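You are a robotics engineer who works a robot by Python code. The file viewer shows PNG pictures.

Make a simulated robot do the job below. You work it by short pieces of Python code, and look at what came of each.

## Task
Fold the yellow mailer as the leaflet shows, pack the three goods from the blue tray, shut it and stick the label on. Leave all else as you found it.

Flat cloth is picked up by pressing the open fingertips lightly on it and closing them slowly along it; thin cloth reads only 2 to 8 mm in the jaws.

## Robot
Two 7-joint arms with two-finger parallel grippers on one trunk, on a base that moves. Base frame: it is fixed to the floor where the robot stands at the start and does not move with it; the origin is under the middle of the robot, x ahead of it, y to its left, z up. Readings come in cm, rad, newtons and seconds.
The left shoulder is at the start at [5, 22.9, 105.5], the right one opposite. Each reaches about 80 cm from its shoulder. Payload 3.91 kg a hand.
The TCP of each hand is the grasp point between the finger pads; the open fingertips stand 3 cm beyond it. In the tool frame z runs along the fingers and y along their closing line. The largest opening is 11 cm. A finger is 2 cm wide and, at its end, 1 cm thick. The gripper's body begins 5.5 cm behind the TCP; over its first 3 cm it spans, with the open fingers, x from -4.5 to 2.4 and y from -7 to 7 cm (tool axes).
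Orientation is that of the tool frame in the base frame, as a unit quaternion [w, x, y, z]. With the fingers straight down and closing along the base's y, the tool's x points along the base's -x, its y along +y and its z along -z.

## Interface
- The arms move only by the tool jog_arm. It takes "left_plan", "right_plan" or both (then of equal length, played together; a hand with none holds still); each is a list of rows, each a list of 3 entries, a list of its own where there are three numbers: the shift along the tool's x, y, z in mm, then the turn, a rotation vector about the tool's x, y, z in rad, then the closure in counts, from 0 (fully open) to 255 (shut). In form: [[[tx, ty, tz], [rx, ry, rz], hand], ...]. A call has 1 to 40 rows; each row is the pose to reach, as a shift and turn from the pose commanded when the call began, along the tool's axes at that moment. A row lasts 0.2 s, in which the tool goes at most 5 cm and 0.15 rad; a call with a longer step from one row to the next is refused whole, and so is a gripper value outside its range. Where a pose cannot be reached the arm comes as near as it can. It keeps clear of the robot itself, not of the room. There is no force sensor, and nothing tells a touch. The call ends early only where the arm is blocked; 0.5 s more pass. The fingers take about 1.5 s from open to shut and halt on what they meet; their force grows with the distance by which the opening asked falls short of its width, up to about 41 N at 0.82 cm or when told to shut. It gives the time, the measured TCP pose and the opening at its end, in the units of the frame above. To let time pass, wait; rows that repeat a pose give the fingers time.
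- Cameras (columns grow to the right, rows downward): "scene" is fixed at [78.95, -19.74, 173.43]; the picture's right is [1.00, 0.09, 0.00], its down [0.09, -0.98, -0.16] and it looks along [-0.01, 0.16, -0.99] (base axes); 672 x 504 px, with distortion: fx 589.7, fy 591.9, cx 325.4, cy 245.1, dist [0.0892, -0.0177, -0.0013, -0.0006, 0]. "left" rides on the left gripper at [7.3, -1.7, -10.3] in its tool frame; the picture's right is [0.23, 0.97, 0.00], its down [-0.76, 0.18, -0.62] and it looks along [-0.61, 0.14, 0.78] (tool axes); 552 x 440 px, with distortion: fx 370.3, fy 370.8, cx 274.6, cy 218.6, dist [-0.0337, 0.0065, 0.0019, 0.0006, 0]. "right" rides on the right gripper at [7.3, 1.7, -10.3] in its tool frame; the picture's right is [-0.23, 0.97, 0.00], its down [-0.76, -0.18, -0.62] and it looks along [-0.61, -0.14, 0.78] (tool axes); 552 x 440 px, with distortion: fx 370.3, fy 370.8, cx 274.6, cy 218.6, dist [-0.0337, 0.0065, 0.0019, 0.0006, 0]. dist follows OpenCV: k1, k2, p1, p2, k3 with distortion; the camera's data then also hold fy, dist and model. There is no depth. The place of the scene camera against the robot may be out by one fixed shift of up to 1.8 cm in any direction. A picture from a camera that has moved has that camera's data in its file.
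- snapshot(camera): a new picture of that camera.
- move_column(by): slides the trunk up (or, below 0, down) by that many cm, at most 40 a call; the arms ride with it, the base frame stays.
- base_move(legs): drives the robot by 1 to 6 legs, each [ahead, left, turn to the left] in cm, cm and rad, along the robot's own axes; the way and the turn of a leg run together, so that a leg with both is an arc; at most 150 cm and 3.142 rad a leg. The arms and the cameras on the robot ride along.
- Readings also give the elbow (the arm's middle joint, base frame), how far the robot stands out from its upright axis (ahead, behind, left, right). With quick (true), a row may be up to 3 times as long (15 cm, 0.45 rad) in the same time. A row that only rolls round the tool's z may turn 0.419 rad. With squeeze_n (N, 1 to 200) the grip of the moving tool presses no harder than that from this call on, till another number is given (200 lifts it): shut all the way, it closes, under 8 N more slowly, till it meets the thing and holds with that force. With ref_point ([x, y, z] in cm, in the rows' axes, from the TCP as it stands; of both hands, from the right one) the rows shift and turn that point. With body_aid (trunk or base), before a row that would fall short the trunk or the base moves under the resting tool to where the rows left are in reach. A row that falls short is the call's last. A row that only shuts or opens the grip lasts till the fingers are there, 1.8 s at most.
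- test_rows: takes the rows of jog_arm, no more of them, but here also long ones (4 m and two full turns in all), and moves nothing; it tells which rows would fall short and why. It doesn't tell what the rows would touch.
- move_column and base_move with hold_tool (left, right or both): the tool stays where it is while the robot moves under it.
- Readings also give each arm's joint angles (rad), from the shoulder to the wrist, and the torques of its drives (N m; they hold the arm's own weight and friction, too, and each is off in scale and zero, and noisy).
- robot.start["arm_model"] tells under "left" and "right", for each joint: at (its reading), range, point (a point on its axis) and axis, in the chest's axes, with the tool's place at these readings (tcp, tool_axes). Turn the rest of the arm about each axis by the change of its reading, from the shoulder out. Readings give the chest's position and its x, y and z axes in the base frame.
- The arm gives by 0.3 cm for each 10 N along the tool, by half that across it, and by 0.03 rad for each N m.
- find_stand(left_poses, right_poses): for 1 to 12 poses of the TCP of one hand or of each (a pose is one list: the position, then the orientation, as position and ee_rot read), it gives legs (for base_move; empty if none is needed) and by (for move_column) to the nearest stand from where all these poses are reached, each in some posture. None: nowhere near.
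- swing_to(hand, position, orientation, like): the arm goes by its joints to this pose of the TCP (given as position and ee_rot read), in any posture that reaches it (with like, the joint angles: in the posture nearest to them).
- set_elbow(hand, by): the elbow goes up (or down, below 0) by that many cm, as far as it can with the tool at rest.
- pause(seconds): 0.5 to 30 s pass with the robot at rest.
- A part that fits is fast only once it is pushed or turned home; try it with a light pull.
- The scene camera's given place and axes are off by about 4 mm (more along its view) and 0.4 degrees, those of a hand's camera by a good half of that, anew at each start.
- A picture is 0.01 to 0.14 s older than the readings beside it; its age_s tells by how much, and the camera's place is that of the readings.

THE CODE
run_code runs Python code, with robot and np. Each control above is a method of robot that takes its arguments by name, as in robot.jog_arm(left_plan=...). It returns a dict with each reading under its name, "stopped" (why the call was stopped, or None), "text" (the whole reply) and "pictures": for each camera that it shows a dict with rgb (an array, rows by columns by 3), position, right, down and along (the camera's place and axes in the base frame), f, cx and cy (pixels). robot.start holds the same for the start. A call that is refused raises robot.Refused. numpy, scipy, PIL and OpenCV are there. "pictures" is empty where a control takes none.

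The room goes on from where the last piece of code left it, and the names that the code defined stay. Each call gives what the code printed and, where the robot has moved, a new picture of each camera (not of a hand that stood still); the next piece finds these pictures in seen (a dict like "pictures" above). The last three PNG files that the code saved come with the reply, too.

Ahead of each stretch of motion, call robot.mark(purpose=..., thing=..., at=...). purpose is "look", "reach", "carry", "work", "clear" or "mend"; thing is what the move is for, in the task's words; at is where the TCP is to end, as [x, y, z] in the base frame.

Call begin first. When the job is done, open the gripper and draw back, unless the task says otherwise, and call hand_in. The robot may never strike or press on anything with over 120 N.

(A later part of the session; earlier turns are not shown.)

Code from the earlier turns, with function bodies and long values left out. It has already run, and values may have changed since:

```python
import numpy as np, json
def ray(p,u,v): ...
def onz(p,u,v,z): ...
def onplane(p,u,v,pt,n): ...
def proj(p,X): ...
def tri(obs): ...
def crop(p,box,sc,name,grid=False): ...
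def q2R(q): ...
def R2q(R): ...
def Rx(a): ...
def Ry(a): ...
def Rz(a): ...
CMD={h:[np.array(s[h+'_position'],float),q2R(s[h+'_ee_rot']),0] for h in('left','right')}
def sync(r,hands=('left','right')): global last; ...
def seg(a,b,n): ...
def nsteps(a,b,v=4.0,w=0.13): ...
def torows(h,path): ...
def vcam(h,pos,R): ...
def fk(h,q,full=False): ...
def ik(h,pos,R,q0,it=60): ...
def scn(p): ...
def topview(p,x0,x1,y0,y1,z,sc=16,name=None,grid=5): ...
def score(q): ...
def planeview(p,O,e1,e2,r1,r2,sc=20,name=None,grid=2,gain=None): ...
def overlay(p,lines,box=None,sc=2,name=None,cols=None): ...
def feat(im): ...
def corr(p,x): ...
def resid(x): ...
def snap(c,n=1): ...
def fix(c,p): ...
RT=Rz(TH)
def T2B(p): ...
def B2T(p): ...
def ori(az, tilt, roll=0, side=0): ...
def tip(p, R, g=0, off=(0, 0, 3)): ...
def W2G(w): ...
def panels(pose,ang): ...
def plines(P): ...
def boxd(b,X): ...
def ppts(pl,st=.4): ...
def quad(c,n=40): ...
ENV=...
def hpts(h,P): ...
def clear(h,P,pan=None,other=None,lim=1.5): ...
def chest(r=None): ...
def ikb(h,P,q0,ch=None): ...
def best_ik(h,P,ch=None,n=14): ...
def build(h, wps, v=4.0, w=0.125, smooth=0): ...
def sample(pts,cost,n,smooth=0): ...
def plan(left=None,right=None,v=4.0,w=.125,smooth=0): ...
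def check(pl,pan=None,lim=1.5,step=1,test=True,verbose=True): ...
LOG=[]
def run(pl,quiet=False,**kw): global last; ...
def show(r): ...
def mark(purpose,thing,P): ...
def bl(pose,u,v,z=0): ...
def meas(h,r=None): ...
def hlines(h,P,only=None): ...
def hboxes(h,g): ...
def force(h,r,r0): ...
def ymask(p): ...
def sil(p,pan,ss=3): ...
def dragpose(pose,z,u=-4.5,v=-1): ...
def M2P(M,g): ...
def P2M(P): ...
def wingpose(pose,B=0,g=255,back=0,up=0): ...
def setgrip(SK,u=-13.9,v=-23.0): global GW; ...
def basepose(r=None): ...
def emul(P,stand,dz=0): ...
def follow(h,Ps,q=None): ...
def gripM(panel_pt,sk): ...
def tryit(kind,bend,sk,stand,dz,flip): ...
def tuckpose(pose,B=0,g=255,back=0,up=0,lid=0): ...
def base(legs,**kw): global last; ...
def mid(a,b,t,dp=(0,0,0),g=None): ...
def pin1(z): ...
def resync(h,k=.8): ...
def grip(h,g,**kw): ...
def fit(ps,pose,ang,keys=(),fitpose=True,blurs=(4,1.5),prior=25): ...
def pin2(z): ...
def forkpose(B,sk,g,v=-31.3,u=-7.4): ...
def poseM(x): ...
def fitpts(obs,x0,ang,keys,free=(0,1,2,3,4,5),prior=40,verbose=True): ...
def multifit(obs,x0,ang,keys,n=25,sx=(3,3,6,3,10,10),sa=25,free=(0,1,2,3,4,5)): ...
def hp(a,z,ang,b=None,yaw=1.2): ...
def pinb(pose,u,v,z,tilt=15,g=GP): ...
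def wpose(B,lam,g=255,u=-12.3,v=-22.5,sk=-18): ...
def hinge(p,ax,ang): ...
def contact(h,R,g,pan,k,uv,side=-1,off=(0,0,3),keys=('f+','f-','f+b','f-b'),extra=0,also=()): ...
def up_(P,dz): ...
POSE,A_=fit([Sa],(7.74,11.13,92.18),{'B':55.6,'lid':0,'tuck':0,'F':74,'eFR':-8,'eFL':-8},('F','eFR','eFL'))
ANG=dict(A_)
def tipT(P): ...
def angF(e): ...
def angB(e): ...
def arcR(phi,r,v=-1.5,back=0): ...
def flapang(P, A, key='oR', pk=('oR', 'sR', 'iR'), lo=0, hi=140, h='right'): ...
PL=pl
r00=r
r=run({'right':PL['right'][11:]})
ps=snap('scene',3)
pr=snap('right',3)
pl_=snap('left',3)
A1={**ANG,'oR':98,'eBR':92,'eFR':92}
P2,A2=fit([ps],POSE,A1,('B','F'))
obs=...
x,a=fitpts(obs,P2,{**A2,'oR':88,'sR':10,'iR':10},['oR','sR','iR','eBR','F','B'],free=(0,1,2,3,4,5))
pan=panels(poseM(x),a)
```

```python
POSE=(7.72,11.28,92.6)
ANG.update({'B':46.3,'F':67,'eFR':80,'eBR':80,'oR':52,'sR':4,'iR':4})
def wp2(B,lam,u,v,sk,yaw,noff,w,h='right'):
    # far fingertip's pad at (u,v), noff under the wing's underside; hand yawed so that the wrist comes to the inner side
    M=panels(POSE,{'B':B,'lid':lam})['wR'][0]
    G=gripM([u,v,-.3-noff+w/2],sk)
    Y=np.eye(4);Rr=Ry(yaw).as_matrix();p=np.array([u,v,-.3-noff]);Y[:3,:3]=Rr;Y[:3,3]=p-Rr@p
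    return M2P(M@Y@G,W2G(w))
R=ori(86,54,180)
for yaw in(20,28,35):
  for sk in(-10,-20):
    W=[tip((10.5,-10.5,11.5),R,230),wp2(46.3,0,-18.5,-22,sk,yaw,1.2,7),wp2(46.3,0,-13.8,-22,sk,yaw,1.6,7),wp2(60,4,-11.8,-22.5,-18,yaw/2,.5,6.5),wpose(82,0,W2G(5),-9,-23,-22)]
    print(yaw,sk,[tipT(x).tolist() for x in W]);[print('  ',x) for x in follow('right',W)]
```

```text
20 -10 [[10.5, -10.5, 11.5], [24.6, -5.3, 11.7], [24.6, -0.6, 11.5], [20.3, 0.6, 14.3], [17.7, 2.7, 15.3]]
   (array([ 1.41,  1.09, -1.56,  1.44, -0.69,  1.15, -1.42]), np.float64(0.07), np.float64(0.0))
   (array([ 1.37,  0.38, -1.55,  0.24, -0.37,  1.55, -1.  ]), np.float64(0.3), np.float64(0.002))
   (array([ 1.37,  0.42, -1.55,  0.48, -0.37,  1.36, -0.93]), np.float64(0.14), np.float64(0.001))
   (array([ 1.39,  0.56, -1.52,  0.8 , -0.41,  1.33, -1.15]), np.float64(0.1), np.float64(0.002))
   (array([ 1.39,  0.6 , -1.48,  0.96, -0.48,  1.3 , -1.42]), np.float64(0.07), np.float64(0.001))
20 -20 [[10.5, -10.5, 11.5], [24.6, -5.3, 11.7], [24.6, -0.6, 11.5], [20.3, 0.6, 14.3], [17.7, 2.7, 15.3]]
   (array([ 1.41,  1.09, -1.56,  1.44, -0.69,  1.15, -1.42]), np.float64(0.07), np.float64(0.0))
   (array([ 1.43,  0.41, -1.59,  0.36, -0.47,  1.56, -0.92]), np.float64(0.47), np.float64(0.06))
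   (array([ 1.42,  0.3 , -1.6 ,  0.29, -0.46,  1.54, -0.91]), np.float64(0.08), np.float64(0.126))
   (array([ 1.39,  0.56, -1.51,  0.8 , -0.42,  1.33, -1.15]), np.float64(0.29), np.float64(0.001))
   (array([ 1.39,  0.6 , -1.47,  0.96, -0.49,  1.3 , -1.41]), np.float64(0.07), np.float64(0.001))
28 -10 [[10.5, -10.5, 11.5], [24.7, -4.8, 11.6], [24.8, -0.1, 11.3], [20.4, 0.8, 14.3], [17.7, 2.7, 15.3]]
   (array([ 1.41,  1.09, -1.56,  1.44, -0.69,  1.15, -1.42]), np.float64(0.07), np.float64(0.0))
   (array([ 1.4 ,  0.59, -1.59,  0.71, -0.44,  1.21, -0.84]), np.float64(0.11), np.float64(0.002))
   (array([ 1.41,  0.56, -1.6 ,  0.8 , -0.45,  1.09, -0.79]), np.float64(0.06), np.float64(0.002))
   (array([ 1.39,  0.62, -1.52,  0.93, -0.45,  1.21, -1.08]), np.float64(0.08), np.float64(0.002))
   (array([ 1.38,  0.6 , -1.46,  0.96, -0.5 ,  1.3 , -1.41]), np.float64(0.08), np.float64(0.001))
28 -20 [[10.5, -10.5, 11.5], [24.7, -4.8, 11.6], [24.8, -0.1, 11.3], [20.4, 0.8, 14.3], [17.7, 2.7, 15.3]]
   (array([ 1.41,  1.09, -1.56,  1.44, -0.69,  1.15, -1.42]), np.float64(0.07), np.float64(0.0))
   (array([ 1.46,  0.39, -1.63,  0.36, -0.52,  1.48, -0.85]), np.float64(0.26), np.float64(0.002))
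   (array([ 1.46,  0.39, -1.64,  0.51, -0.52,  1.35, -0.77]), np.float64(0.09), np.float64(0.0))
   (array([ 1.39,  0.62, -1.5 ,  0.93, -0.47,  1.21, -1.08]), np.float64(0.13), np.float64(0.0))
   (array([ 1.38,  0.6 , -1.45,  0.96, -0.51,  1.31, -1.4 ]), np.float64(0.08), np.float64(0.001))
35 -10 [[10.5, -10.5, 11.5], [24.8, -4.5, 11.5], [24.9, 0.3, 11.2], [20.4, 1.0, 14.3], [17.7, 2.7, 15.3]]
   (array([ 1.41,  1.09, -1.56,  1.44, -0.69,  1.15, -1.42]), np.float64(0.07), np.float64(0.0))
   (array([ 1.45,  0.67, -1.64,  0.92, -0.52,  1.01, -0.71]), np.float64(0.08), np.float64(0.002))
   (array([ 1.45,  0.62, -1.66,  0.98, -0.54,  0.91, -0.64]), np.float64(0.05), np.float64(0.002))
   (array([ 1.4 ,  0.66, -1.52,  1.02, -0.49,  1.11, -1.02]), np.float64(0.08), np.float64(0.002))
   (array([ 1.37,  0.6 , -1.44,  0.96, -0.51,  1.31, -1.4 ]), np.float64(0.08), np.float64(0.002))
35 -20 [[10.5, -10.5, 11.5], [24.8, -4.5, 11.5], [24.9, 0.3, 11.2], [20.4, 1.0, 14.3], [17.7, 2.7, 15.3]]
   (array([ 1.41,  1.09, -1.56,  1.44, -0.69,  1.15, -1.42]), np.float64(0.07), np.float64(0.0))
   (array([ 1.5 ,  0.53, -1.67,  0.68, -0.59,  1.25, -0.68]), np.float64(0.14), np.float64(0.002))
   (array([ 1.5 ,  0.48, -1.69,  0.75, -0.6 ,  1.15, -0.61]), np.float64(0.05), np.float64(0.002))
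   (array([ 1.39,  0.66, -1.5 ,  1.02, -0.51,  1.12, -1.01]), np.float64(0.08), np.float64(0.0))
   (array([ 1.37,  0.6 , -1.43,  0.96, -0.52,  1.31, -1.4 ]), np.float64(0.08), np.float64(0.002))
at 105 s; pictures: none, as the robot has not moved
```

```python
R=ori(86,54,180)
WA=[tip((10,-4.5,10.8),R,255)+(3,),tip((11.5,-10.0,12.0),ori(84,56,180),225),mid(tip((11.5,-10.0,12.0),ori(84,56,180),225),wp2(46.3,0,-18.5,-22,-12,30,1.2,7),.6,(0,-1.5,1.5)),wp2(46.3,0,-18.7,-22,-12,30,1.2,7)]
pl=plan(right=WA,smooth=1)
for o in(45,62):
    print('flap',o)
    for i,P in enumerate(pl['right']):
        print(i,tipT(P),int(P[2]),clear('right',P,panels(POSE,{**ANG,'oR':o}),CMD['left'],1.5))
check(pl,None,verbose=False)
```

```text
flap 45
0 [10.  -2.4 10.5] 255 []
1 [10.4 -5.5 11.1] 250 []
2 [11.4 -8.3 11.7] 230 ['f+/iR 0.7', 'f-/iR 0.9']
3 [13.  -9.4 12.2] 210 ['f+/iR 1.4', 'f-/iR 1.3']
4 [14.9 -9.3 12.5] 191 []
5 [16.8 -8.9 12.9] 171 []
6 [18.8 -8.3 13. ] 151 []
7 [20.8 -7.4 12.8] 132 []
8 [22.8 -6.2 12.2] 112 []
9 [24.7 -4.9 11.6] 93 []
flap 62
0 [10.  -2.4 10.5] 255 ['f+/iR 0.3', 'f-/iR 0.4', 'f+b/iR -0.4', 'f-b/iR -0.3']
1 [10.4 -5.5 11.1] 250 ['f+/iR -0.4', 'f-/iR -0.4']
2 [11.4 -8.3 11.7] 230 []
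3 [13.  -9.4 12.2] 210 []
4 [14.9 -9.3 12.5] 191 []
5 [16.8 -8.9 12.9] 171 []
6 [18.8 -8.3 13. ] 151 []
7 [20.8 -7.4 12.8] 132 []
8 [22.8 -6.2 12.2] 112 []
9 [24.7 -4.9 11.6] 93 []
right rows 10 min joint margin 0.69 end q [ 1.43  0.59 -1.61  0.73 -0.48  1.2  -0.8 ]
every row is in reach
at 105 s; pictures: scene
```

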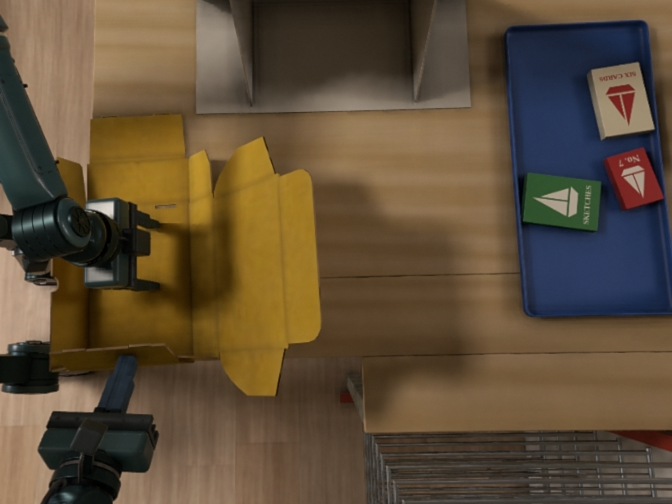

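```python
a_=tip((11.5,-10.4,12.6),ori(84,56,180),225);b_=wp2(46.3,0,-18.7,-22,-12,30,1.2,7)
WA=[tip((10,-4.5,10.9),R,255)+(3,),a_,mid(a_,b_,.6,(0,-1.5,1.5)),b_]
pl=plan(right=WA,smooth=1)
mark('reach','right wing of the mailer lid',pl['right'][-1])
r=run(pl)
ps=snap('scene',3);pr=snap('right',3)
P2,A2=fit([ps],POSE,ANG,('B','F','oR','lid'));print(P2,A2)
pan=panels(P2,A2)
overlay(ps,plines(pan),(0,100,330,460),3,'a.png')
overlay(pr,plines(pan),None,1.8,'c.png')
```

```text
t 108.2 stopped None chest [2.11, -17.34, 117.82]
left tipT [ 9.72 15.24  0.09] errT [0.25 0.15 0.73] 0.014 w 7.91 q [ 1.65  0.24 -1.99  1.56 -1.72  1.13 -1.74] tau [5.25, -3.16, 3.67, 0.84, 0.72, -0.57, -0.22]
right tipT [24.85 -4.86 11.38] errT [ 0.1   0.05 -0.19] 0.003 w 7.04 q [ 1.4   0.58 -1.56  0.71 -0.51  1.21 -0.8 ] tau [17.19, -1.17, 4.12, 0.39, 0.81, 0.01, 0.02]
(7.73, 11.31, 92.67) {'B': 46.6, 'lid': -0.3, 'tuck': 0, 'F': 66.8, 'eFR': 80, 'eFL': -13.3, 'eBR': 80, 'oR': 44.1, 'sR': 4, 'iR': 4}
at 108 s; pictures: scene, right, a.png, c.png
```

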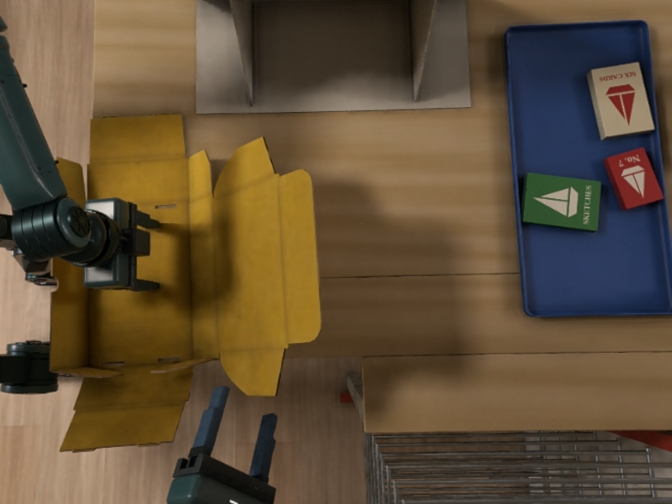

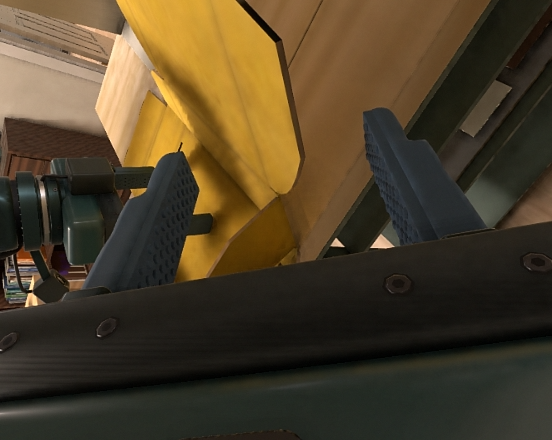

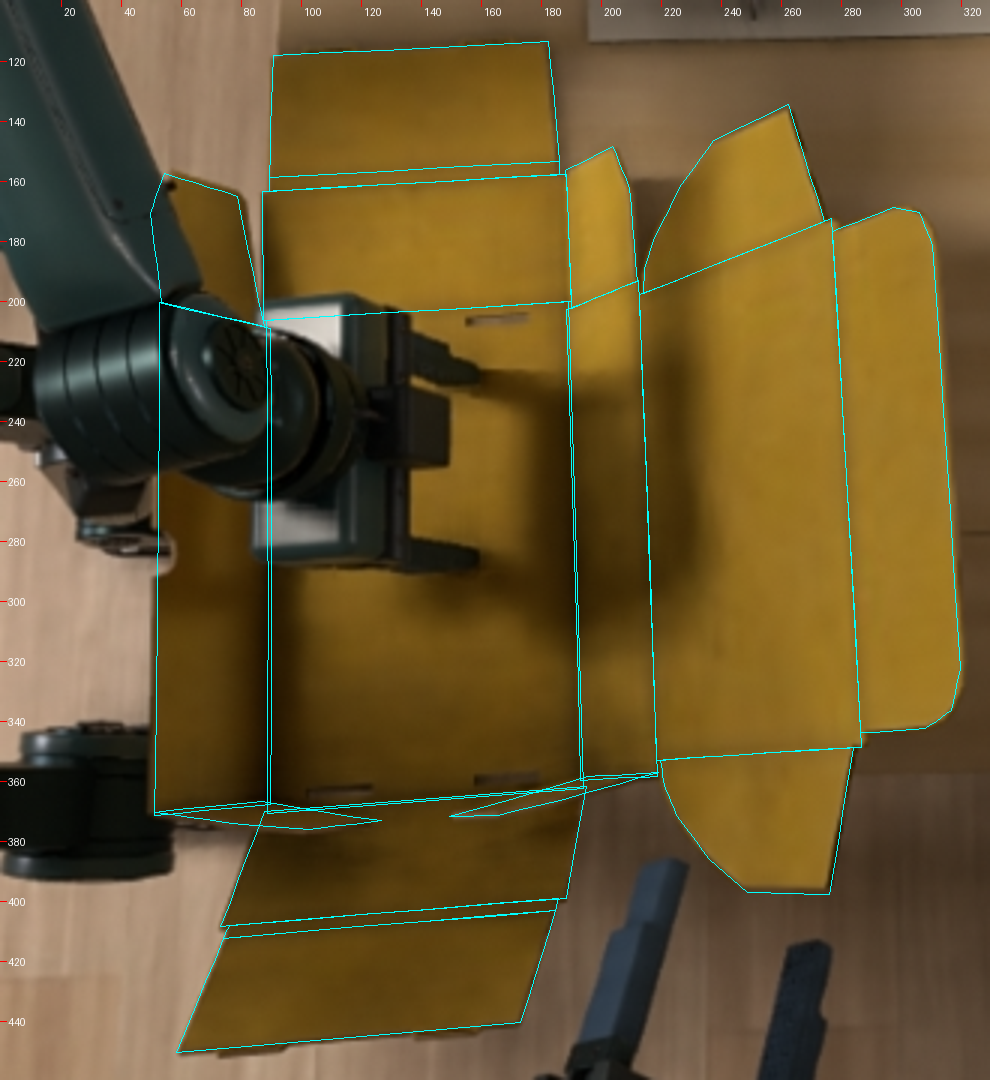

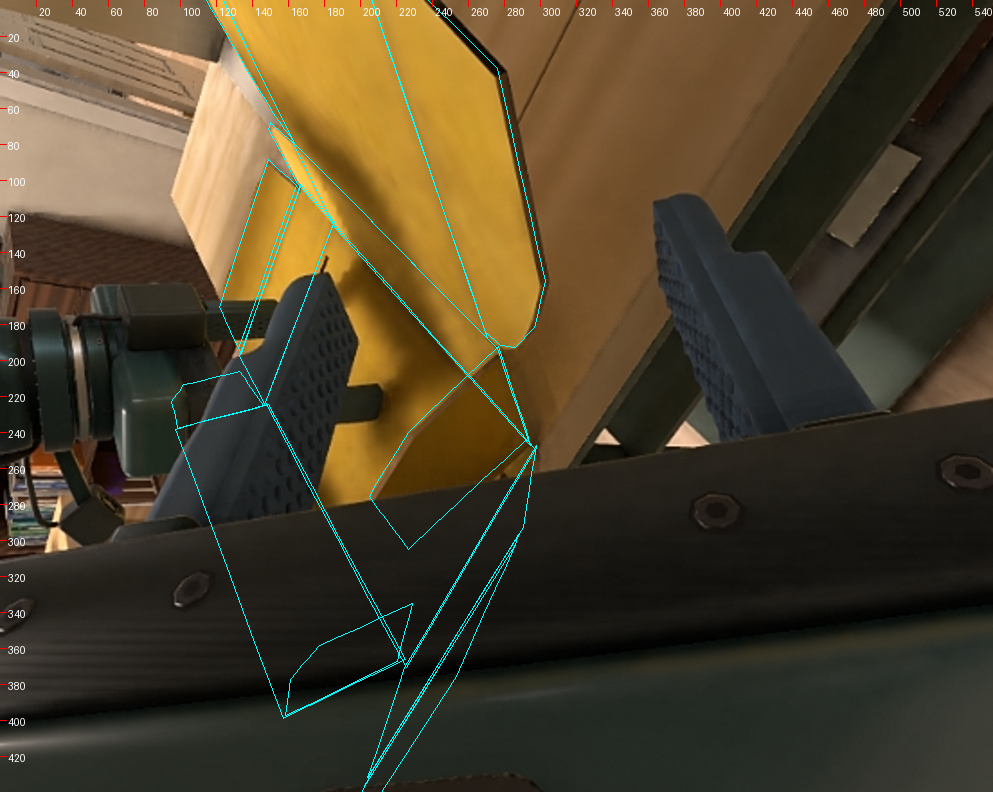

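```python
POSE=P2;ANG.update({'B':46.6,'F':66.8,'oR':44,'eFR':82,'eBR':82,'sR':3,'iR':3})
GU,GV,GS=-8.9,-23,-22
WB=[wp2(46.6,0,-14,-22,-12,28,1.6,7)+(2.5,),wp2(57,4,-12,-22.5,-17,14,.4,6.2)+(2.,),wpose(75,2,W2G(4),GU-.8,GV,GS)+(1.8,),wpose(75,2,W2G(2.2),GU,GV,GS)+(1.,)]
pl=plan(right=WB,smooth=1,w=.11)
def lidang(P,A):
    for B in np.arange(80,44,-1):
        pan=panels(POSE,{**A,'B':B,'lid':(B-46.6)*.2});Bx=hboxes('right',P[2]);X=np.vstack([((ppts(pan[j][1],.3)+[0,0,-.3,0])@pan[j][0].T)[:,:3] for j in('wR','lid')]);Y=(X-P[0])@P[1].as_matrix()
        far=[k for k in('f+','f-') if (pan['lid'][0][:3,2]@P[1].apply([0,1 if k=='f+' else -1,0]))<0][0]
        if min(boxd(Bx[k],Y).min() for k in(far,far+'b'))<.05:return B
    return 46.6
for i,P in enumerate(pl['right']):
    B=lidang(P,ANG);print(i,tipT(P),int(P[2]),B,clear('right',P,panels(POSE,{**ANG,'B':B,'lid':(B-46.6)*.2}),CMD['left'],1.0))
check(pl,None,verbose=False)
print(clear('right',wpose(75,2,255,GU,GV,GS),panels(POSE,{**ANG,'B':75,'lid':2}),CMD['left'],2))
```

```text
0 [24.7 -2.6 11.5] 93 46.6 []
1 [24.5 -0.8 11.6] 93 46 ['f+/wR 0.3', 'f+b/wR 0.4']
2 [23.6  0.  12.2] 98 50 ['f+/wR 0.3', 'f+b/wR 0.1']
3 [22.6  0.3 13. ] 104 55 ['f+/wR 0.6', 'f+b/wR 0.3']
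4 [21.6  0.6 13.7] 110 58 ['f+/wR 0.5', 'f+b/wR 0.1']
5 [20.8  1.  14.2] 122 61 ['f+/wR 0.5', 'f+b/wR 0.1']
6 [20.3  1.4 14.5] 136 64 ['f+/wR 0.7', 'f+b/wR 0.3']
7 [19.8  1.8 14.8] 149 66 ['f+/lid 0.7', 'f+/wR 0.6', 'f+b/wR 0.3']
8 [19.4  2.3 14.9] 166 67 ['f+/lid 0.2', 'f+/wR 0.2', 'f+b/wR 0.0', 'body/wR 0.9']
9 [19.3  2.9 15. ] 204 70 ['f+/lid 0.3', 'f+b/lid 0.5', 'f+/wR 0.3', 'f+b/wR 0.3', 'body/wR 0.3']
right rows 10 min joint margin 0.56 end q [ 1.37  0.48 -1.43  0.74 -0.51  1.43 -1.38]
every row is in reach
['f+/lid 0.1', 'f-/lid -0.2', 'f+b/lid 0.5', 'f-b/lid 0.4', 'f+/wR 0.1', 'f-/wR -0.2', 'f+b/wR 0.1', 'f-b/wR -0.2', 'body/wR 0.3']
at 108 s; pictures: scene
```

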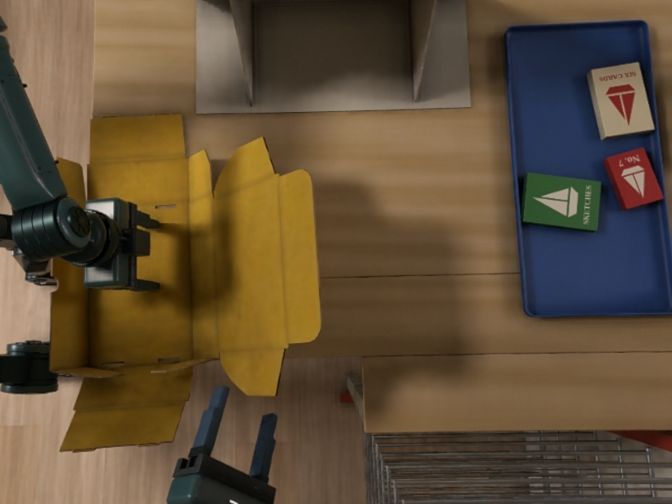

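```python
GU=-9.1
WB=[wp2(46.6,0,-14,-22,-12,28,1.6,7)+(2.5,),wp2(57,4,-12,-22.5,-17,14,.4,6.2)+(2.,),wpose(75,2,W2G(4),GU-.8,GV,GS)+(1.8,),wpose(75,2,W2G(2.2),GU,GV,GS)+(1.,)]
pl=plan(right=WB,smooth=1,w=.11)
pl['right'].append(wpose(75,2,255,GU,GV,GS))
mark('reach','right wing of the mailer lid',pl['right'][-1])
r=run(pl,squeeze_n=200)
ps=snap('scene',3);pr=snap('right',3)
P2,A2=fit([ps],POSE,{**ANG,'B':75,'lid':2},('B','F','oR','lid'));print(P2,A2)
pan=panels(POSE,{**ANG,'B':75,'lid':2})
overlay(ps,plines(pan),(0,100,330,460),3,'a.png')
overlay(pr,plines(pan),None,1.8,'c.png')
```

```text
t 111.3 stopped None chest [2.11, -17.35, 117.82]
left tipT [ 9.73 15.23  0.09] errT [0.26 0.15 0.73] 0.014 w 7.91 q [ 1.65  0.24 -1.99  1.56 -1.72  1.13 -1.74] tau [4.82, -3.02, 3.27, 0.8, 0.85, -0.57, -0.16]
right tipT [19.47  2.64 14.92] errT [ 0.2  -0.1  -0.07] 0.004 w 0.22 q [ 1.37  0.48 -1.41  0.72 -0.54  1.44 -1.37] tau [17.75, -0.72, 3.96, 2.3, 0.94, 0.12, 0.08]
(7.76, 11.28, 92.89) {'B': 73.2, 'lid': 4.5, 'tuck': 0, 'F': 66.0, 'eFR': 82, 'eFL': -13.3, 'eBR': 82, 'oR': 45.1, 'sR': 3, 'iR': 3}
at 111 s; pictures: scene, right, a.png, c.png
```

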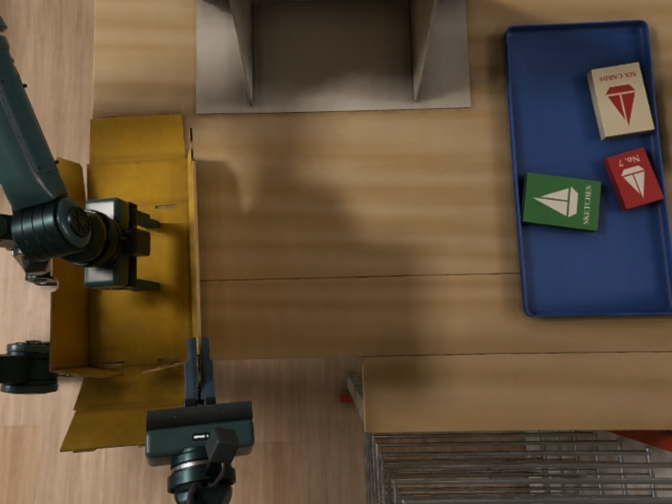

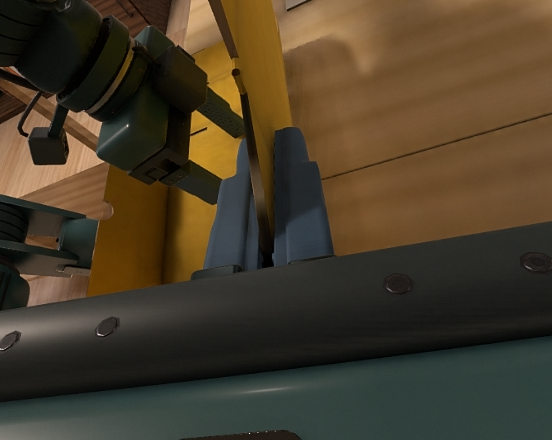

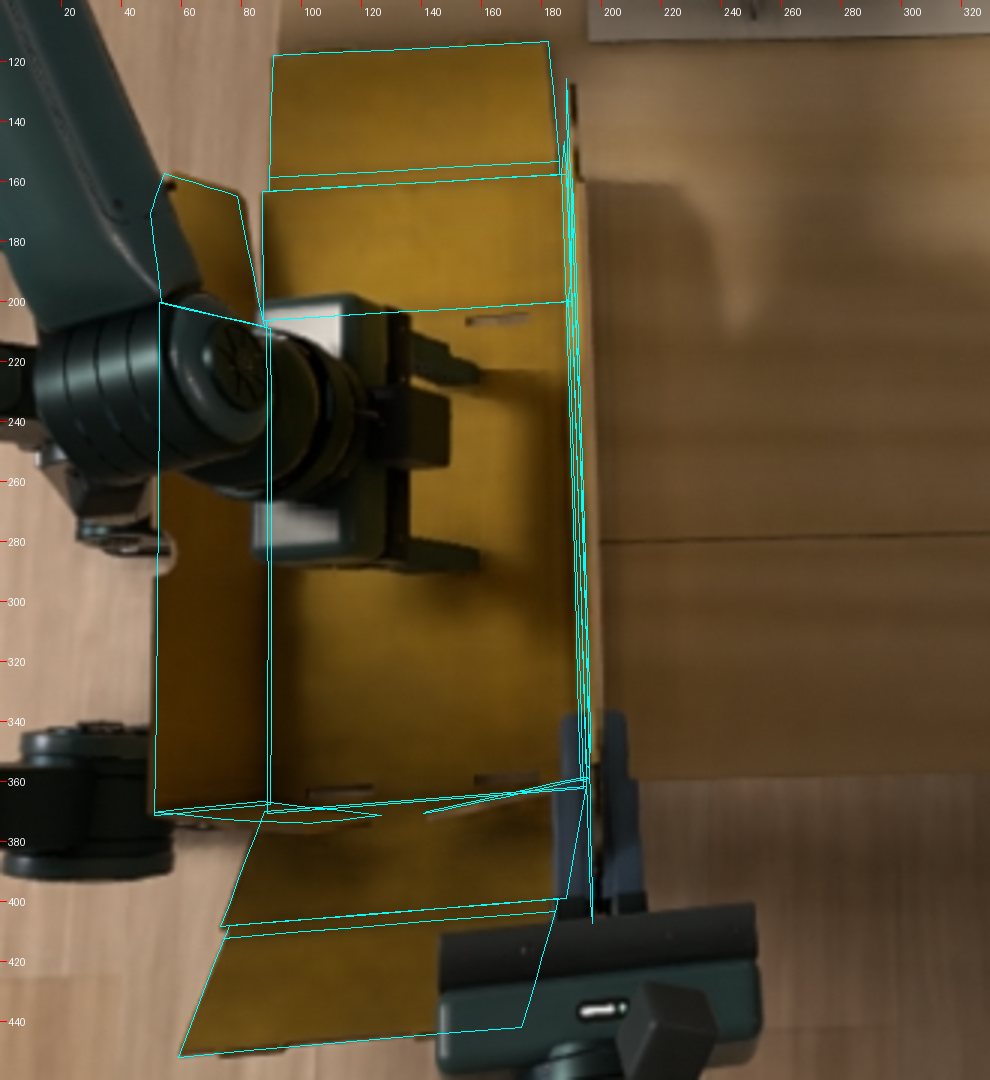

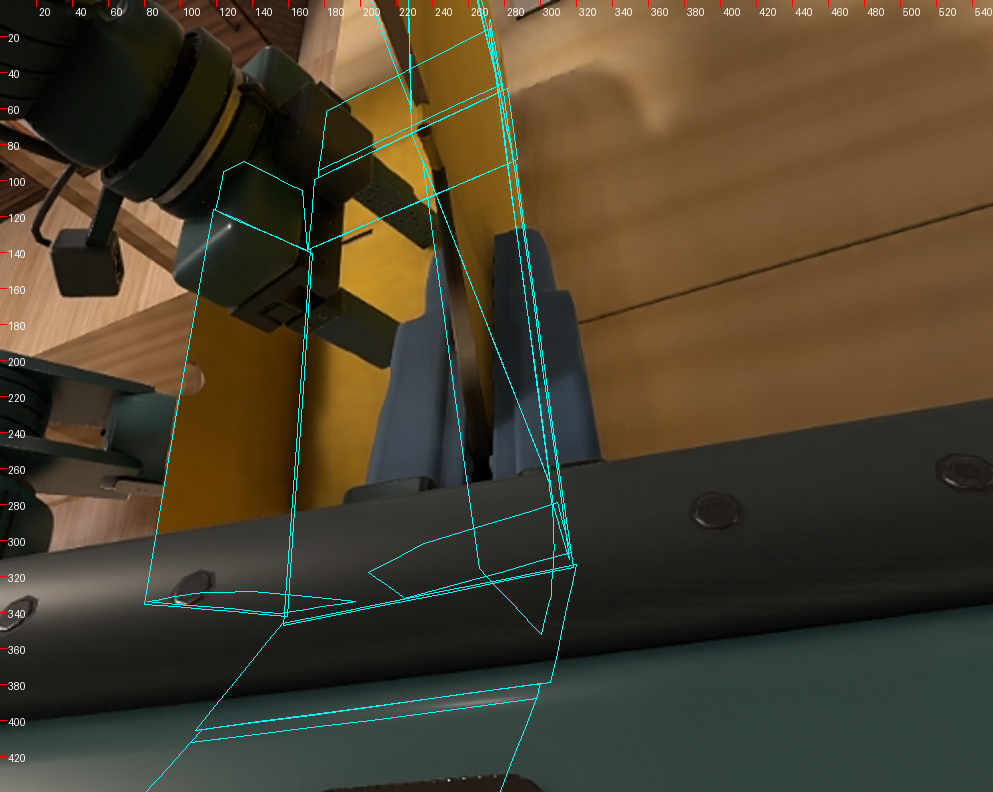

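```python
POSE=(7.74,11.3,92.7)
ANG.update({'B':85,'lid':-15})
def hold(B,lam,dz=0): return up_(wpose(B,lam,255,GU,GV,GS),dz)
RL=ori(2.7,32,0)
def earB(e,R=RL,extra=0,uv=(17.0,-10.3)): return contact('left',R,255,panels(POSE,{**ANG,'eBL':e}),'eBL',uv,extra=extra)
E0=earB(0,extra=-.6)
pre=(E0[0]-RL.apply([0,0,6.5]),RL,255)
L1_=tip(bl(POSE,5.5,-1.5,3),ori(2.7,14,0),W2G(7));L2_=tip(bl(POSE,12.5,-2.5,8.5),ori(2.7,24,0),W2G(2))
es=[0,15,30,50,70,90,110,130,147,160]
WL=[L1_+(3,),L2_,pre,E0+(2.5,)]
pl=plan(left=WL,right=[hold(85,-15,.15)],smooth=1)
pan=panels(POSE,ANG)
for i,P in enumerate(pl['left']):print(i,tipT(P),int(P[2]),clear('left',P,pan,pl['right'][i],1.2))
check(pl,None,verbose=False)
EB=[earB(e) for e in es]
for e,P in zip(es,EB):print(e,tipT(P),clear('left',P,panels(POSE,{**ANG,'eBL':e}),CMD['right'],1.2))
print(follow('left',[L1_,L2_,pre,E0]+EB)[-1])
```

```text
0 [ 9.2 16.5  1.8] 86 []
1 [ 9.2 18.4  4. ] 116 []
2 [ 9.3 20.6  5.9] 154 []
3 [10.  23.   7.4] 193 []
4 [11.8 25.4  8.1] 223 []
5 [14.4 27.5  7.7] 247 ['f-/wL 0.8']
6 [16.4 28.5  6.3] 255 ['f+/eBL 0.8', 'f-/eBL 0.6', 'f-/wL 1.0', 'f-b/wL 0.5']
7 [17.8 28.8  4.4] 255 ['body/lid 0.4', 'f+/eBL 1.0', 'f-/eBL 0.8', 'f+b/eBL 1.0', 'f-b/eBL 0.7', 'f-b/wL 0.5', 'body/wL 0.4']
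8 [19.1 28.9  2.3] 255 ['body/lid -0.1', 'f+b/eBL 1.0', 'f-b/eBL 0.7', 'f-b/wL 0.5', 'body/wL -1.1']
left rows 9 min joint margin 0.47 end q [ 1.71  0.55 -2.1   1.64 -2.1   0.92 -1.73]
right rows 9 min joint margin 0.48 end q [ 1.37  0.42 -1.42  0.61 -0.52  1.53 -1.3 ]
every row is in reach
0 [18.5 28.8  2.4] ['body/lid -0.1', 'f+b/eBL 0.5', 'f-b/eBL 0.2', 'f-b/wL 0.8', 'body/wL -0.6']
15 [17.1 29.6  2.5] ['body/lid 0.9', 'f+b/eBL 1.0', 'f-b/eBL 0.2', 'body/wL 0.4']
30 [15.1 29.8  2.7] ['f-b/eBL 0.3']
50 [12.5 29.1  2.9] ['f-/eBL 0.9', 'f-b/eBL 0.3']
70 [10.2 26.5  3.1] ['f-/eBL 0.3', 'f-b/eBL 0.1']
90 [ 9.4 24.1  3.2] ['f-/eBL 0.3', 'f-b/eBL 0.5']
110 [ 9.3 22.3  3.2] ['f+/eBL 1.2', 'f-/eBL 0.3', 'f-b/eBL 0.9']
130 [10.  20.5  3.2] ['f+/eBL 1.0', 'f-/eBL 0.3']
147 [11.1 19.1  3.1] ['f+/eBL 0.7', 'f-/eBL 0.2']
160 [12.2 18.3  3. ] ['f+/eBL 0.5', 'f-/eBL 0.2']
(array([ 1.69,  0.35, -2.03,  1.8 , -2.17,  1.15, -1.42]), np.float64(0.05), np.float64(0.001))
at 111 s; pictures: scene
```

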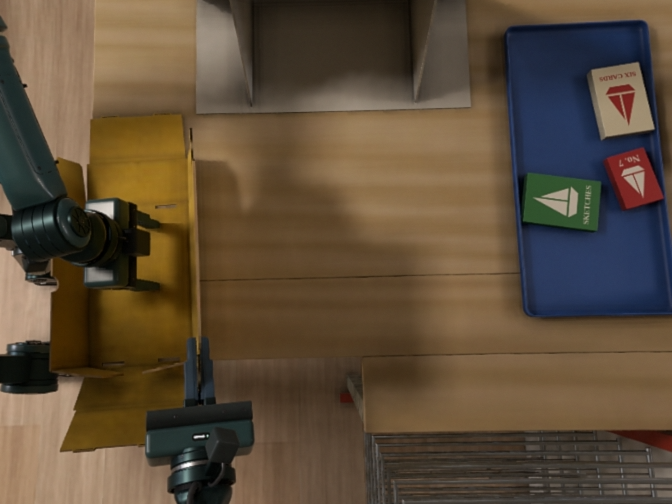

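```python
def mincl(h,P,pan,skip=(),other=None):
    S={k:v for k,v in ENV.items()};S.update({k:(ppts(pl)@M.T)[:,:3] for k,(M,pl) in pan.items() if k not in skip})
    Bx=hboxes(h,P[2]);Rm=P[1].as_matrix();best=(9,'')
    for k,X in S.items():
        X=(X-P[0])@Rm;X=X[np.abs(X-[0,0,-10]).max(1)<20]
        if len(X):
            for bn,b in Bx.items():
                d=boxd(b,X).min()
                if d<best[0]:best=(round(float(d),1),bn+'/'+k)
    return best
pan=panels(POSE,ANG)
for az,tl,sd,rl in[(2,32,0,0),(2,40,0,0),(2,25,20,0),(2,25,-20,0),(2,32,20,0),(2,32,-20,0),(2,32,-30,0),(2,20,-30,0),(2,20,30,0),(2,12,35,0),(2,12,-35,0)]:
    for vv in(-10.5,-11.3):
        R=ori(az,tl,rl,sd);P=earB(0,R,-.5,(17.1,vv));print(az,tl,sd,vv,tipT(P),RT.inv().apply(R.apply([0,0,1])).round(2),mincl('left',P,pan,('eBL',)))
```

```text
2 32 0 -10.5 [18.8 28.9  2.6] [ 0.53  0.02 -0.85] (-0.9, 'body/wL')
2 32 0 -11.3 [18.3 28.9  3.4] [ 0.53  0.02 -0.85] (-0.3, 'body/wL')
2 40 0 -10.5 [19.8 29.   2.5] [ 0.64  0.02 -0.77] (-0.7, 'body/wL')
2 40 0 -11.3 [19.1 29.   3.3] [ 0.64  0.02 -0.77] (0.0, 'body/wL')
2 25 20 -10.5 [18.3 28.9  2.6] [ 0.38  0.36 -0.85] (-2.1, 'body/lid')
2 25 20 -11.3 [17.9 28.9  3.4] [ 0.38  0.36 -0.85] (-1.7, 'body/lid')
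2 25 -20 -10.5 [17.9 28.9  2.6] [ 0.41 -0.33 -0.85] (-0.6, 'body/wL')
2 25 -20 -11.3 [17.5 28.9  3.5] [ 0.41 -0.33 -0.85] (-0.1, 'body/wL')
2 32 20 -10.5 [19.  28.9  2.6] [ 0.49  0.36 -0.8 ] (-2.0, 'body/lid')
2 32 20 -11.3 [18.4 28.9  3.4] [ 0.49  0.36 -0.8 ] (-1.4, 'body/lid')
2 32 -20 -10.5 [18.5 28.9  2.6] [ 0.51 -0.32 -0.8 ] (-0.2, 'body/wL')
2 32 -20 -11.3 [17.8 28.9  3.5] [ 0.51 -0.32 -0.8 ] (0.6, 'body/wL')
2 32 -30 -10.5 [18.3 28.9  2.6] [ 0.48 -0.48 -0.73] (0.5, 'body/wL')
2 32 -30 -11.3 [17.7 28.9  3.5] [ 0.48 -0.48 -0.73] (1.3, 'body/wL')
2 20 -30 -10.5 [17.4 28.9  2.7] [ 0.31 -0.49 -0.81] (-0.4, 'body/wL')
2 20 -30 -11.3 [17.2 28.9  3.5] [ 0.31 -0.49 -0.81] (-0.1, 'body/wL')
2 20 30 -10.5 [18.  28.9  2.6] [ 0.28  0.51 -0.81] (-2.7, 'body/lid')
2 20 30 -11.3 [17.6 28.9  3.5] [ 0.28  0.51 -0.81] (-2.5, 'body/lid')
2 12 35 -10.5 [17.4 28.9  2.7] [ 0.15  0.58 -0.8 ] (-2.7, 'body/wL')
2 12 35 -11.3 [17.2 28.9  3.5] [ 0.15  0.58 -0.8 ] (-2.7, 'body/lid')
2 12 -35 -10.5 [16.9 28.9  2.7] [ 0.19 -0.57 -0.8 ] (-0.3, 'wrist/easel')
2 12 -35 -11.3 [16.8 28.8  3.5] [ 0.19 -0.57 -0.8 ] (-0.2, 'wrist/easel')
at 111 s; pictures: none, as the robot has not moved
```

```python
def RB(e): return ori(2.7,np.interp(e,[0,30,60,90,160],[32,29,24,20,18]),0,np.interp(e,[0,30,60,90,125],[-32,-29,-22,-12,-3]))
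def earB2(e,extra=0): return earB(e,RB(e),extra,(17.1,np.interp(e,[0,90],[-11.2,-10.5])))
E0=earB2(0,-.55)
pre=(E0[0]-RB(0).apply([0,0,6.0]),RB(0),255)
L1_=tip(bl(POSE,6,-1.5,2.8),ori(2.7,14,0,-5),W2G(7));L2_=tip(bl(POSE,13.5,-2.5,8),ori(2.7,25,0,-20),W2G(2.5))
WL=[L1_+(3,),L2_,pre,E0+(2.2,)]
pl=plan(left=WL,right=[hold(85,-15,.15)],smooth=1)
# the right hand settles first
n=len(pl['left']);a0=tuple(CMD['right']);h1=hold(85,-15,.15)
pl['right']=[mid(a0,h1,min(1,(i+1)/3)) for i in range(n)]
for i,P in enumerate(pl['left']):print(i,tipT(P),int(P[2]),clear('left',P,pan,pl['right'][i],1.2))
check(pl,None,verbose=False)
EB=[earB2(e) for e in es]
for e,P in zip(es,EB):print(e,tipT(P),clear('left',P,panels(POSE,{**ANG,'eBL':e}),CMD['right'],1.2))
print(follow('left',[L1_,L2_,pre,E0]+EB))
```

```text
0 [ 9.2 16.7  1.5] 84 ['f+/base 1.0']
1 [ 9.1 18.7  3.5] 108 []
2 [ 9.3 21.1  5.3] 144 []
3 [ 9.8 23.7  6.9] 180 []
4 [11.  26.4  7.7] 209 []
5 [12.9 29.2  7.8] 232 []
6 [14.7 30.9  7.4] 255 []
7 [15.9 30.9  6.2] 255 []
8 [16.8 29.9  4.8] 255 ['f+/eBL 1.0', 'f-/eBL 0.7']
9 [17.8 28.9  3.4] 255 ['f+/eBL 1.0', 'f-/eBL 0.7', 'f+b/eBL 1.0', 'f-b/eBL 0.5']
left rows 10 min joint margin 0.45 end q [ 1.57  0.87 -1.96  1.64 -1.52  0.41 -2.54]
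right rows 10 min joint margin 0.48 end q [ 1.37  0.42 -1.42  0.62 -0.52  1.53 -1.3 ]
every row is in reach
0 [17.2 28.9  3.4] ['f+/eBL 0.6', 'f-/eBL 0.3', 'f+b/eBL 0.5', 'f-b/eBL 0.3']
15 [15.3 29.2  3.5] ['f+/eBL 0.7', 'f-/eBL 0.2', 'f+b/eBL 0.8', 'f-b/eBL 0.6']
30 [13.5 28.9  3.5] ['f+/eBL 1.0', 'f-/eBL 0.3', 'f-b/eBL 0.8']
50 [11.4 27.8  3.5] ['f+/eBL 1.1', 'f-/eBL 0.3', 'f-b/eBL 1.0']
70 [10.  26.1  3.5] ['f+/eBL 1.1', 'f-/eBL 0.3', 'f-b/eBL 1.1']
90 [ 9.3 24.   3.4] ['f-/eBL 0.3', 'f-b/eBL 1.0']
110 [ 9.3 22.3  3.4] ['f+/eBL 1.2', 'f-/eBL 0.3', 'f-b/eBL 1.1']
130 [ 9.8 20.5  3.4] ['f+/eBL 1.0', 'f-/eBL 0.3']
147 [10.9 19.1  3.3] ['f+/eBL 0.7', 'f-/eBL 0.2']
160 [12.1 18.3  3.2] ['f+/eBL 0.5', 'f-/eBL 0.3']
[(array([ 1.7 ,  0.38, -1.97,  1.72, -1.74,  1.08, -1.71]), np.float64(0.08), np.float64(0.0)), (array([ 1.76,  0.83, -1.97,  2.  , -1.89,  0.82, -1.87]), np.float64(0.11), np.float64(0.0)), (array([ 1.66,  1.03, -1.94,  1.79, -1.49,  0.51, -2.57]), np.float64(0.24), np.float64(0.001)), (array([ 1.57,  0.87, -1.96,  1.64, -1.52,  0.41, -2.54]), np.float64(0.08), np.float64(0.0)), (array([ 1.57,  0.88, -1.97,  1.66, -1.55,  0.41, -2.52]), np.float64(0.03), np.float64(0.001)), (array([ 1.62,  0.91, -2.01,  1.74, -1.65,  0.44, -2.39]), np.float64(0.13), np.float64(0.0)), (array([ 1.64,  0.93, -2.03,  1.81, -1.74,  0.48, -2.25]), np.float64(0.13), np.float64(0.0)), (array([ 1.68,  0.89, -2.04,  1.89, -1.86,  0.6 , -2.04]), np.float64(0.12), np.float64(0.0)), (array([ 1.71,  0.81, -2.04,  1.93, -1.91,  0.75, -1.88]), np.float64(0.09), np.float64(0.0)), (array([ 1.73,  0.67, -2.03,  1.91, -1.89,  0.9 , -1.76]), np.float64(0.08), np.float64(0.0)), (array([ 1.74,  0.56, -2.03,  1.87, -1.88,  1.  , -1.68]), np.float64(0.12), np.float64(0.0)), (array([ 1.74,  0.45, -2.02,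  1.79, -1.84,  1.07, -1.66]), np.float64(0.11), np.float64(0.0)), (array([ 1.73,  0.4 , -2.01,  1.72, -1.81,  1.07, -1.69]), np.float64(0.08), np.float64(0.0)), (array([ 1.72,  0.36, -2.  ,  1.65, -1.78,  1.07, -1.73]), np.float64(0.07), np.float64(0.002))]
at 111 s; pictures: scene
```

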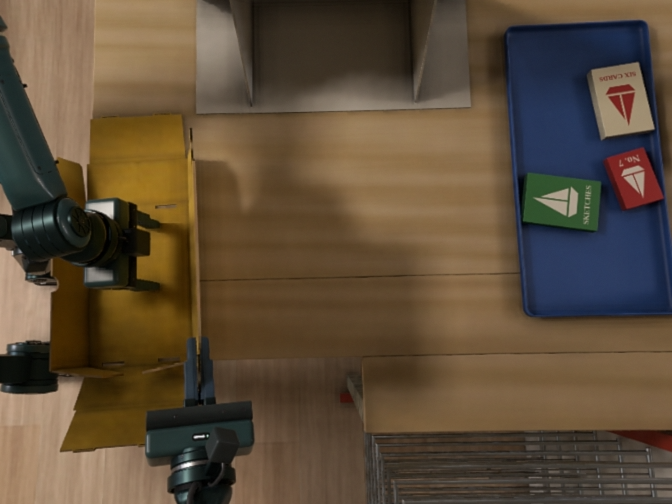

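```python
L2_=tip(bl(POSE,13.5,-2.5,8),ori(2.7,25,0,-20),W2G(1.5))
pl=plan(left=[L1_+(3,),L2_+(3.3,),pre,E0+(2.0,)],smooth=1)
l0=tuple(CMD['left']);pl['left']=[l0]*3+pl['left'];n=len(pl['left'])
pl['right']=[mid(a0,h1,min(1,(i+1)/3)) for i in range(n)]
mark('reach','left back ear of the yellow mailer',pl['left'][-1])
r=run(pl);r01=r
ps=snap('scene',3);pl_=snap('left',3)
pan=panels(POSE,ANG)
overlay(ps,plines(pan),(0,80,330,440),3,'a.png')
overlay(pl_,plines(pan),None,1.8,'b.png')
```

```text
t 114.3 stopped None chest [2.3, -17.22, 117.77]
left tipT [17.57 29.05  3.26] errT [-0.19  0.17 -0.1 ] 0.007 w 0.0 q [ 1.55  0.88 -1.94  1.65 -1.54  0.42 -2.54] tau [9.0, -0.17, 8.02, -0.31, 0.0, -0.52, -0.02]
right tipT [19.48  2.62 14.71] errT [ 0.25 -0.12 -0.04] 0.007 w 0.22 q [ 1.37  0.42 -1.42  0.61 -0.52  1.53 -1.3 ] tau [15.93, -0.69, 2.69, 1.48, 0.27, 0.26, 0.04]
at 114 s; pictures: scene, right, left, a.png, b.png
```

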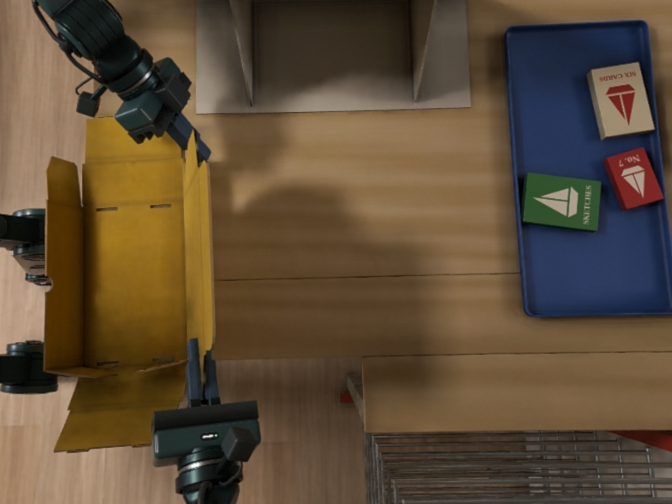

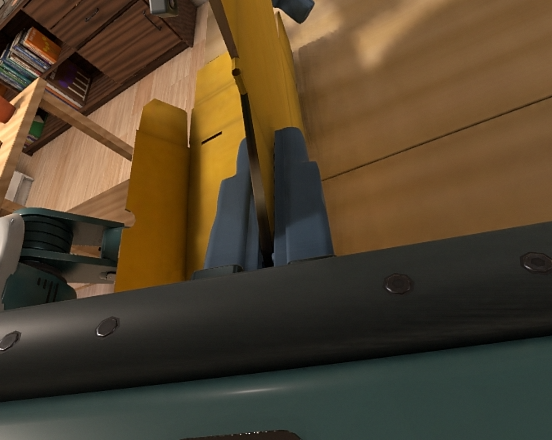

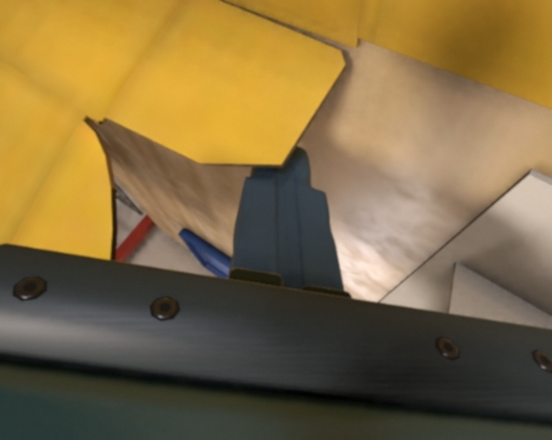

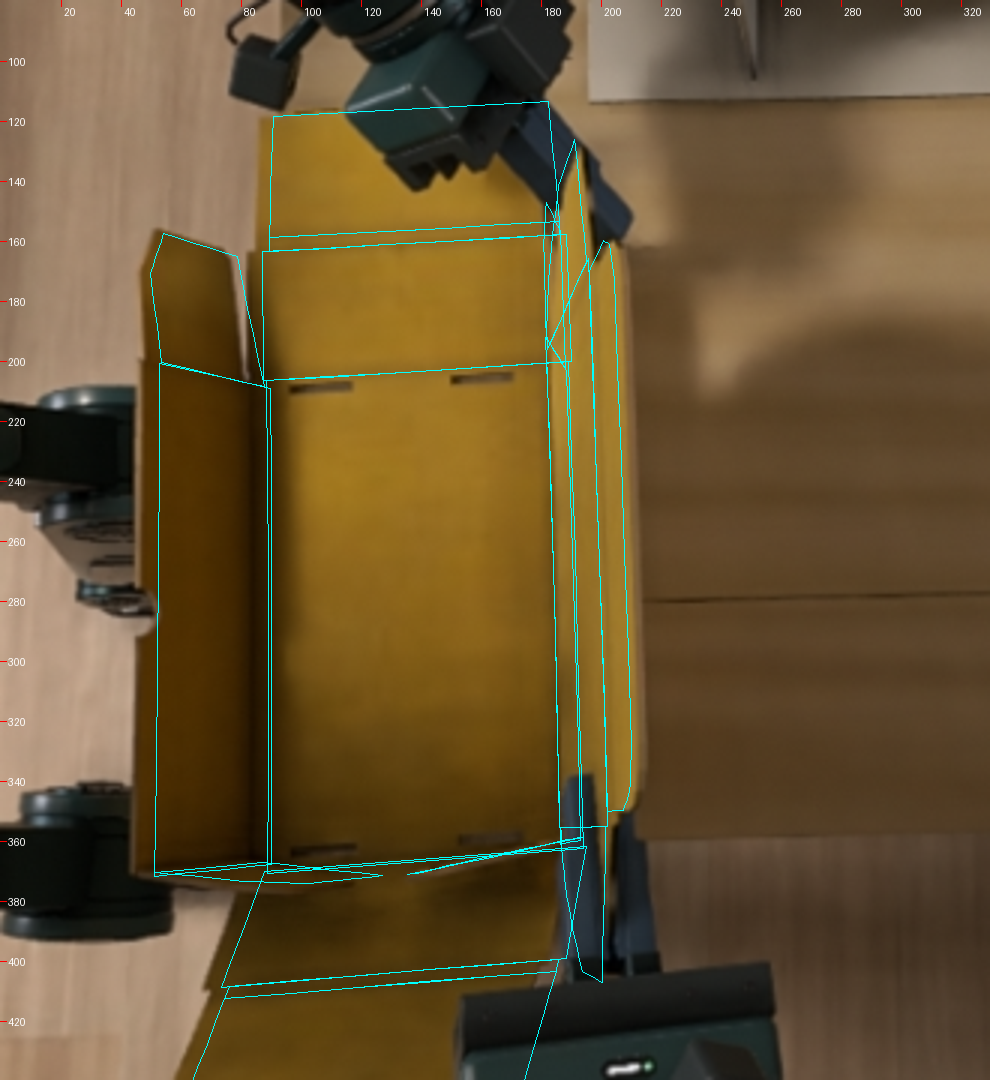

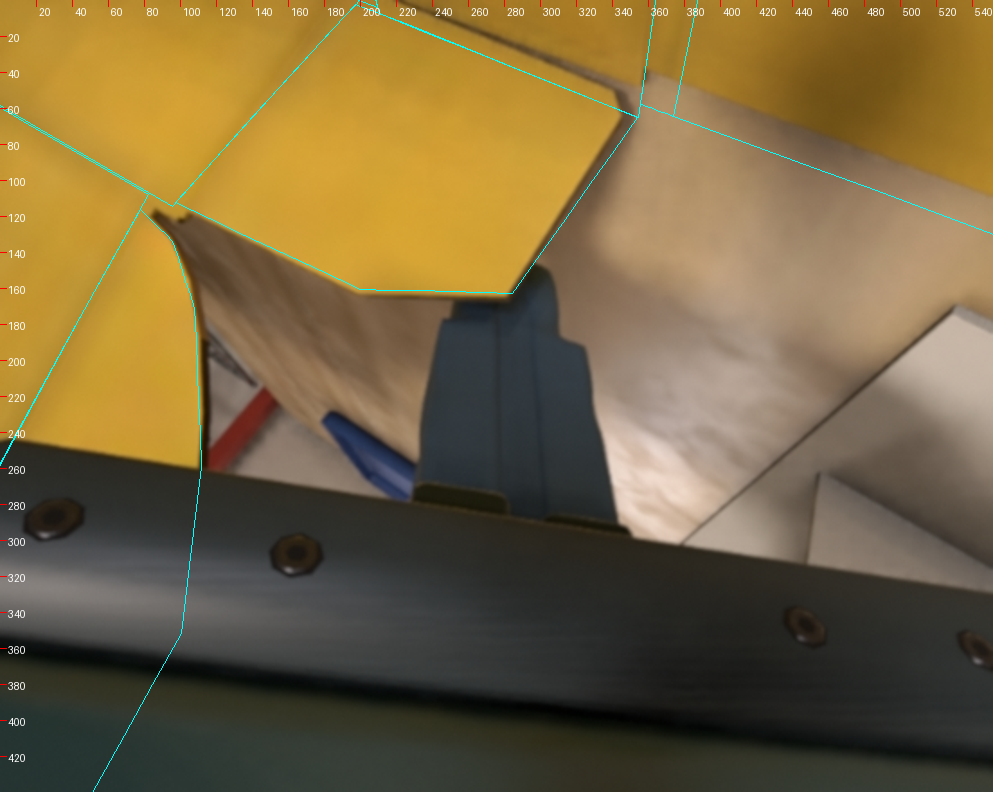

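```python
pr=snap('right',2)
P2,A2=fit([ps],(7.05,11.25,92.5),{**ANG,'B':77,'lid':-7},('B','F','oR','lid','eFL'));print(P2,A2)
obs=[(pl_,'eBL',(18.65,-12.2,0),(283,164)),(pl_,'eBL',(16.2,-13.5,0),(200,162.5)),(pl_,'eBL',(11.55,-13.85,0),(103,118)),(pl_,'oL',(18.55,-7.55,0),(358,47))]
x,a=fitpts(obs,P2,A2,['B','eBL'],free=(0,))
pan=panels(P2,A2)
overlay(ps,plines(pan),(0,80,330,440),3,'a.png')
overlay(pl_,plines(pan),None,1.8,'b.png')
overlay(pr,plines(pan),None,1.8,'c.png')
```

```text
(7.22, 11.28, 92.59) {'B': 94.1, 'lid': -28.3, 'tuck': 0, 'F': 64.3, 'eFR': 82, 'eFL': -11.8, 'eBR': 82, 'oR': 45.1, 'sR': 3, 'iR': 3}
[ 7.02 11.28 92.59  0.    0.    0.  ] {'B': 75.8, 'lid': -28.3, 'tuck': 0.0, 'F': 64.3, 'eFR': 82.0, 'eFL': -11.8, 'eBR': 82.0, 'oR': 45.1, 'sR': 3.0, 'iR': 3.0, 'eBL': 0.0} 
res [3.9 4.6 2.9 2.6]
at 114 s; pictures: a.png, b.png, c.png
```

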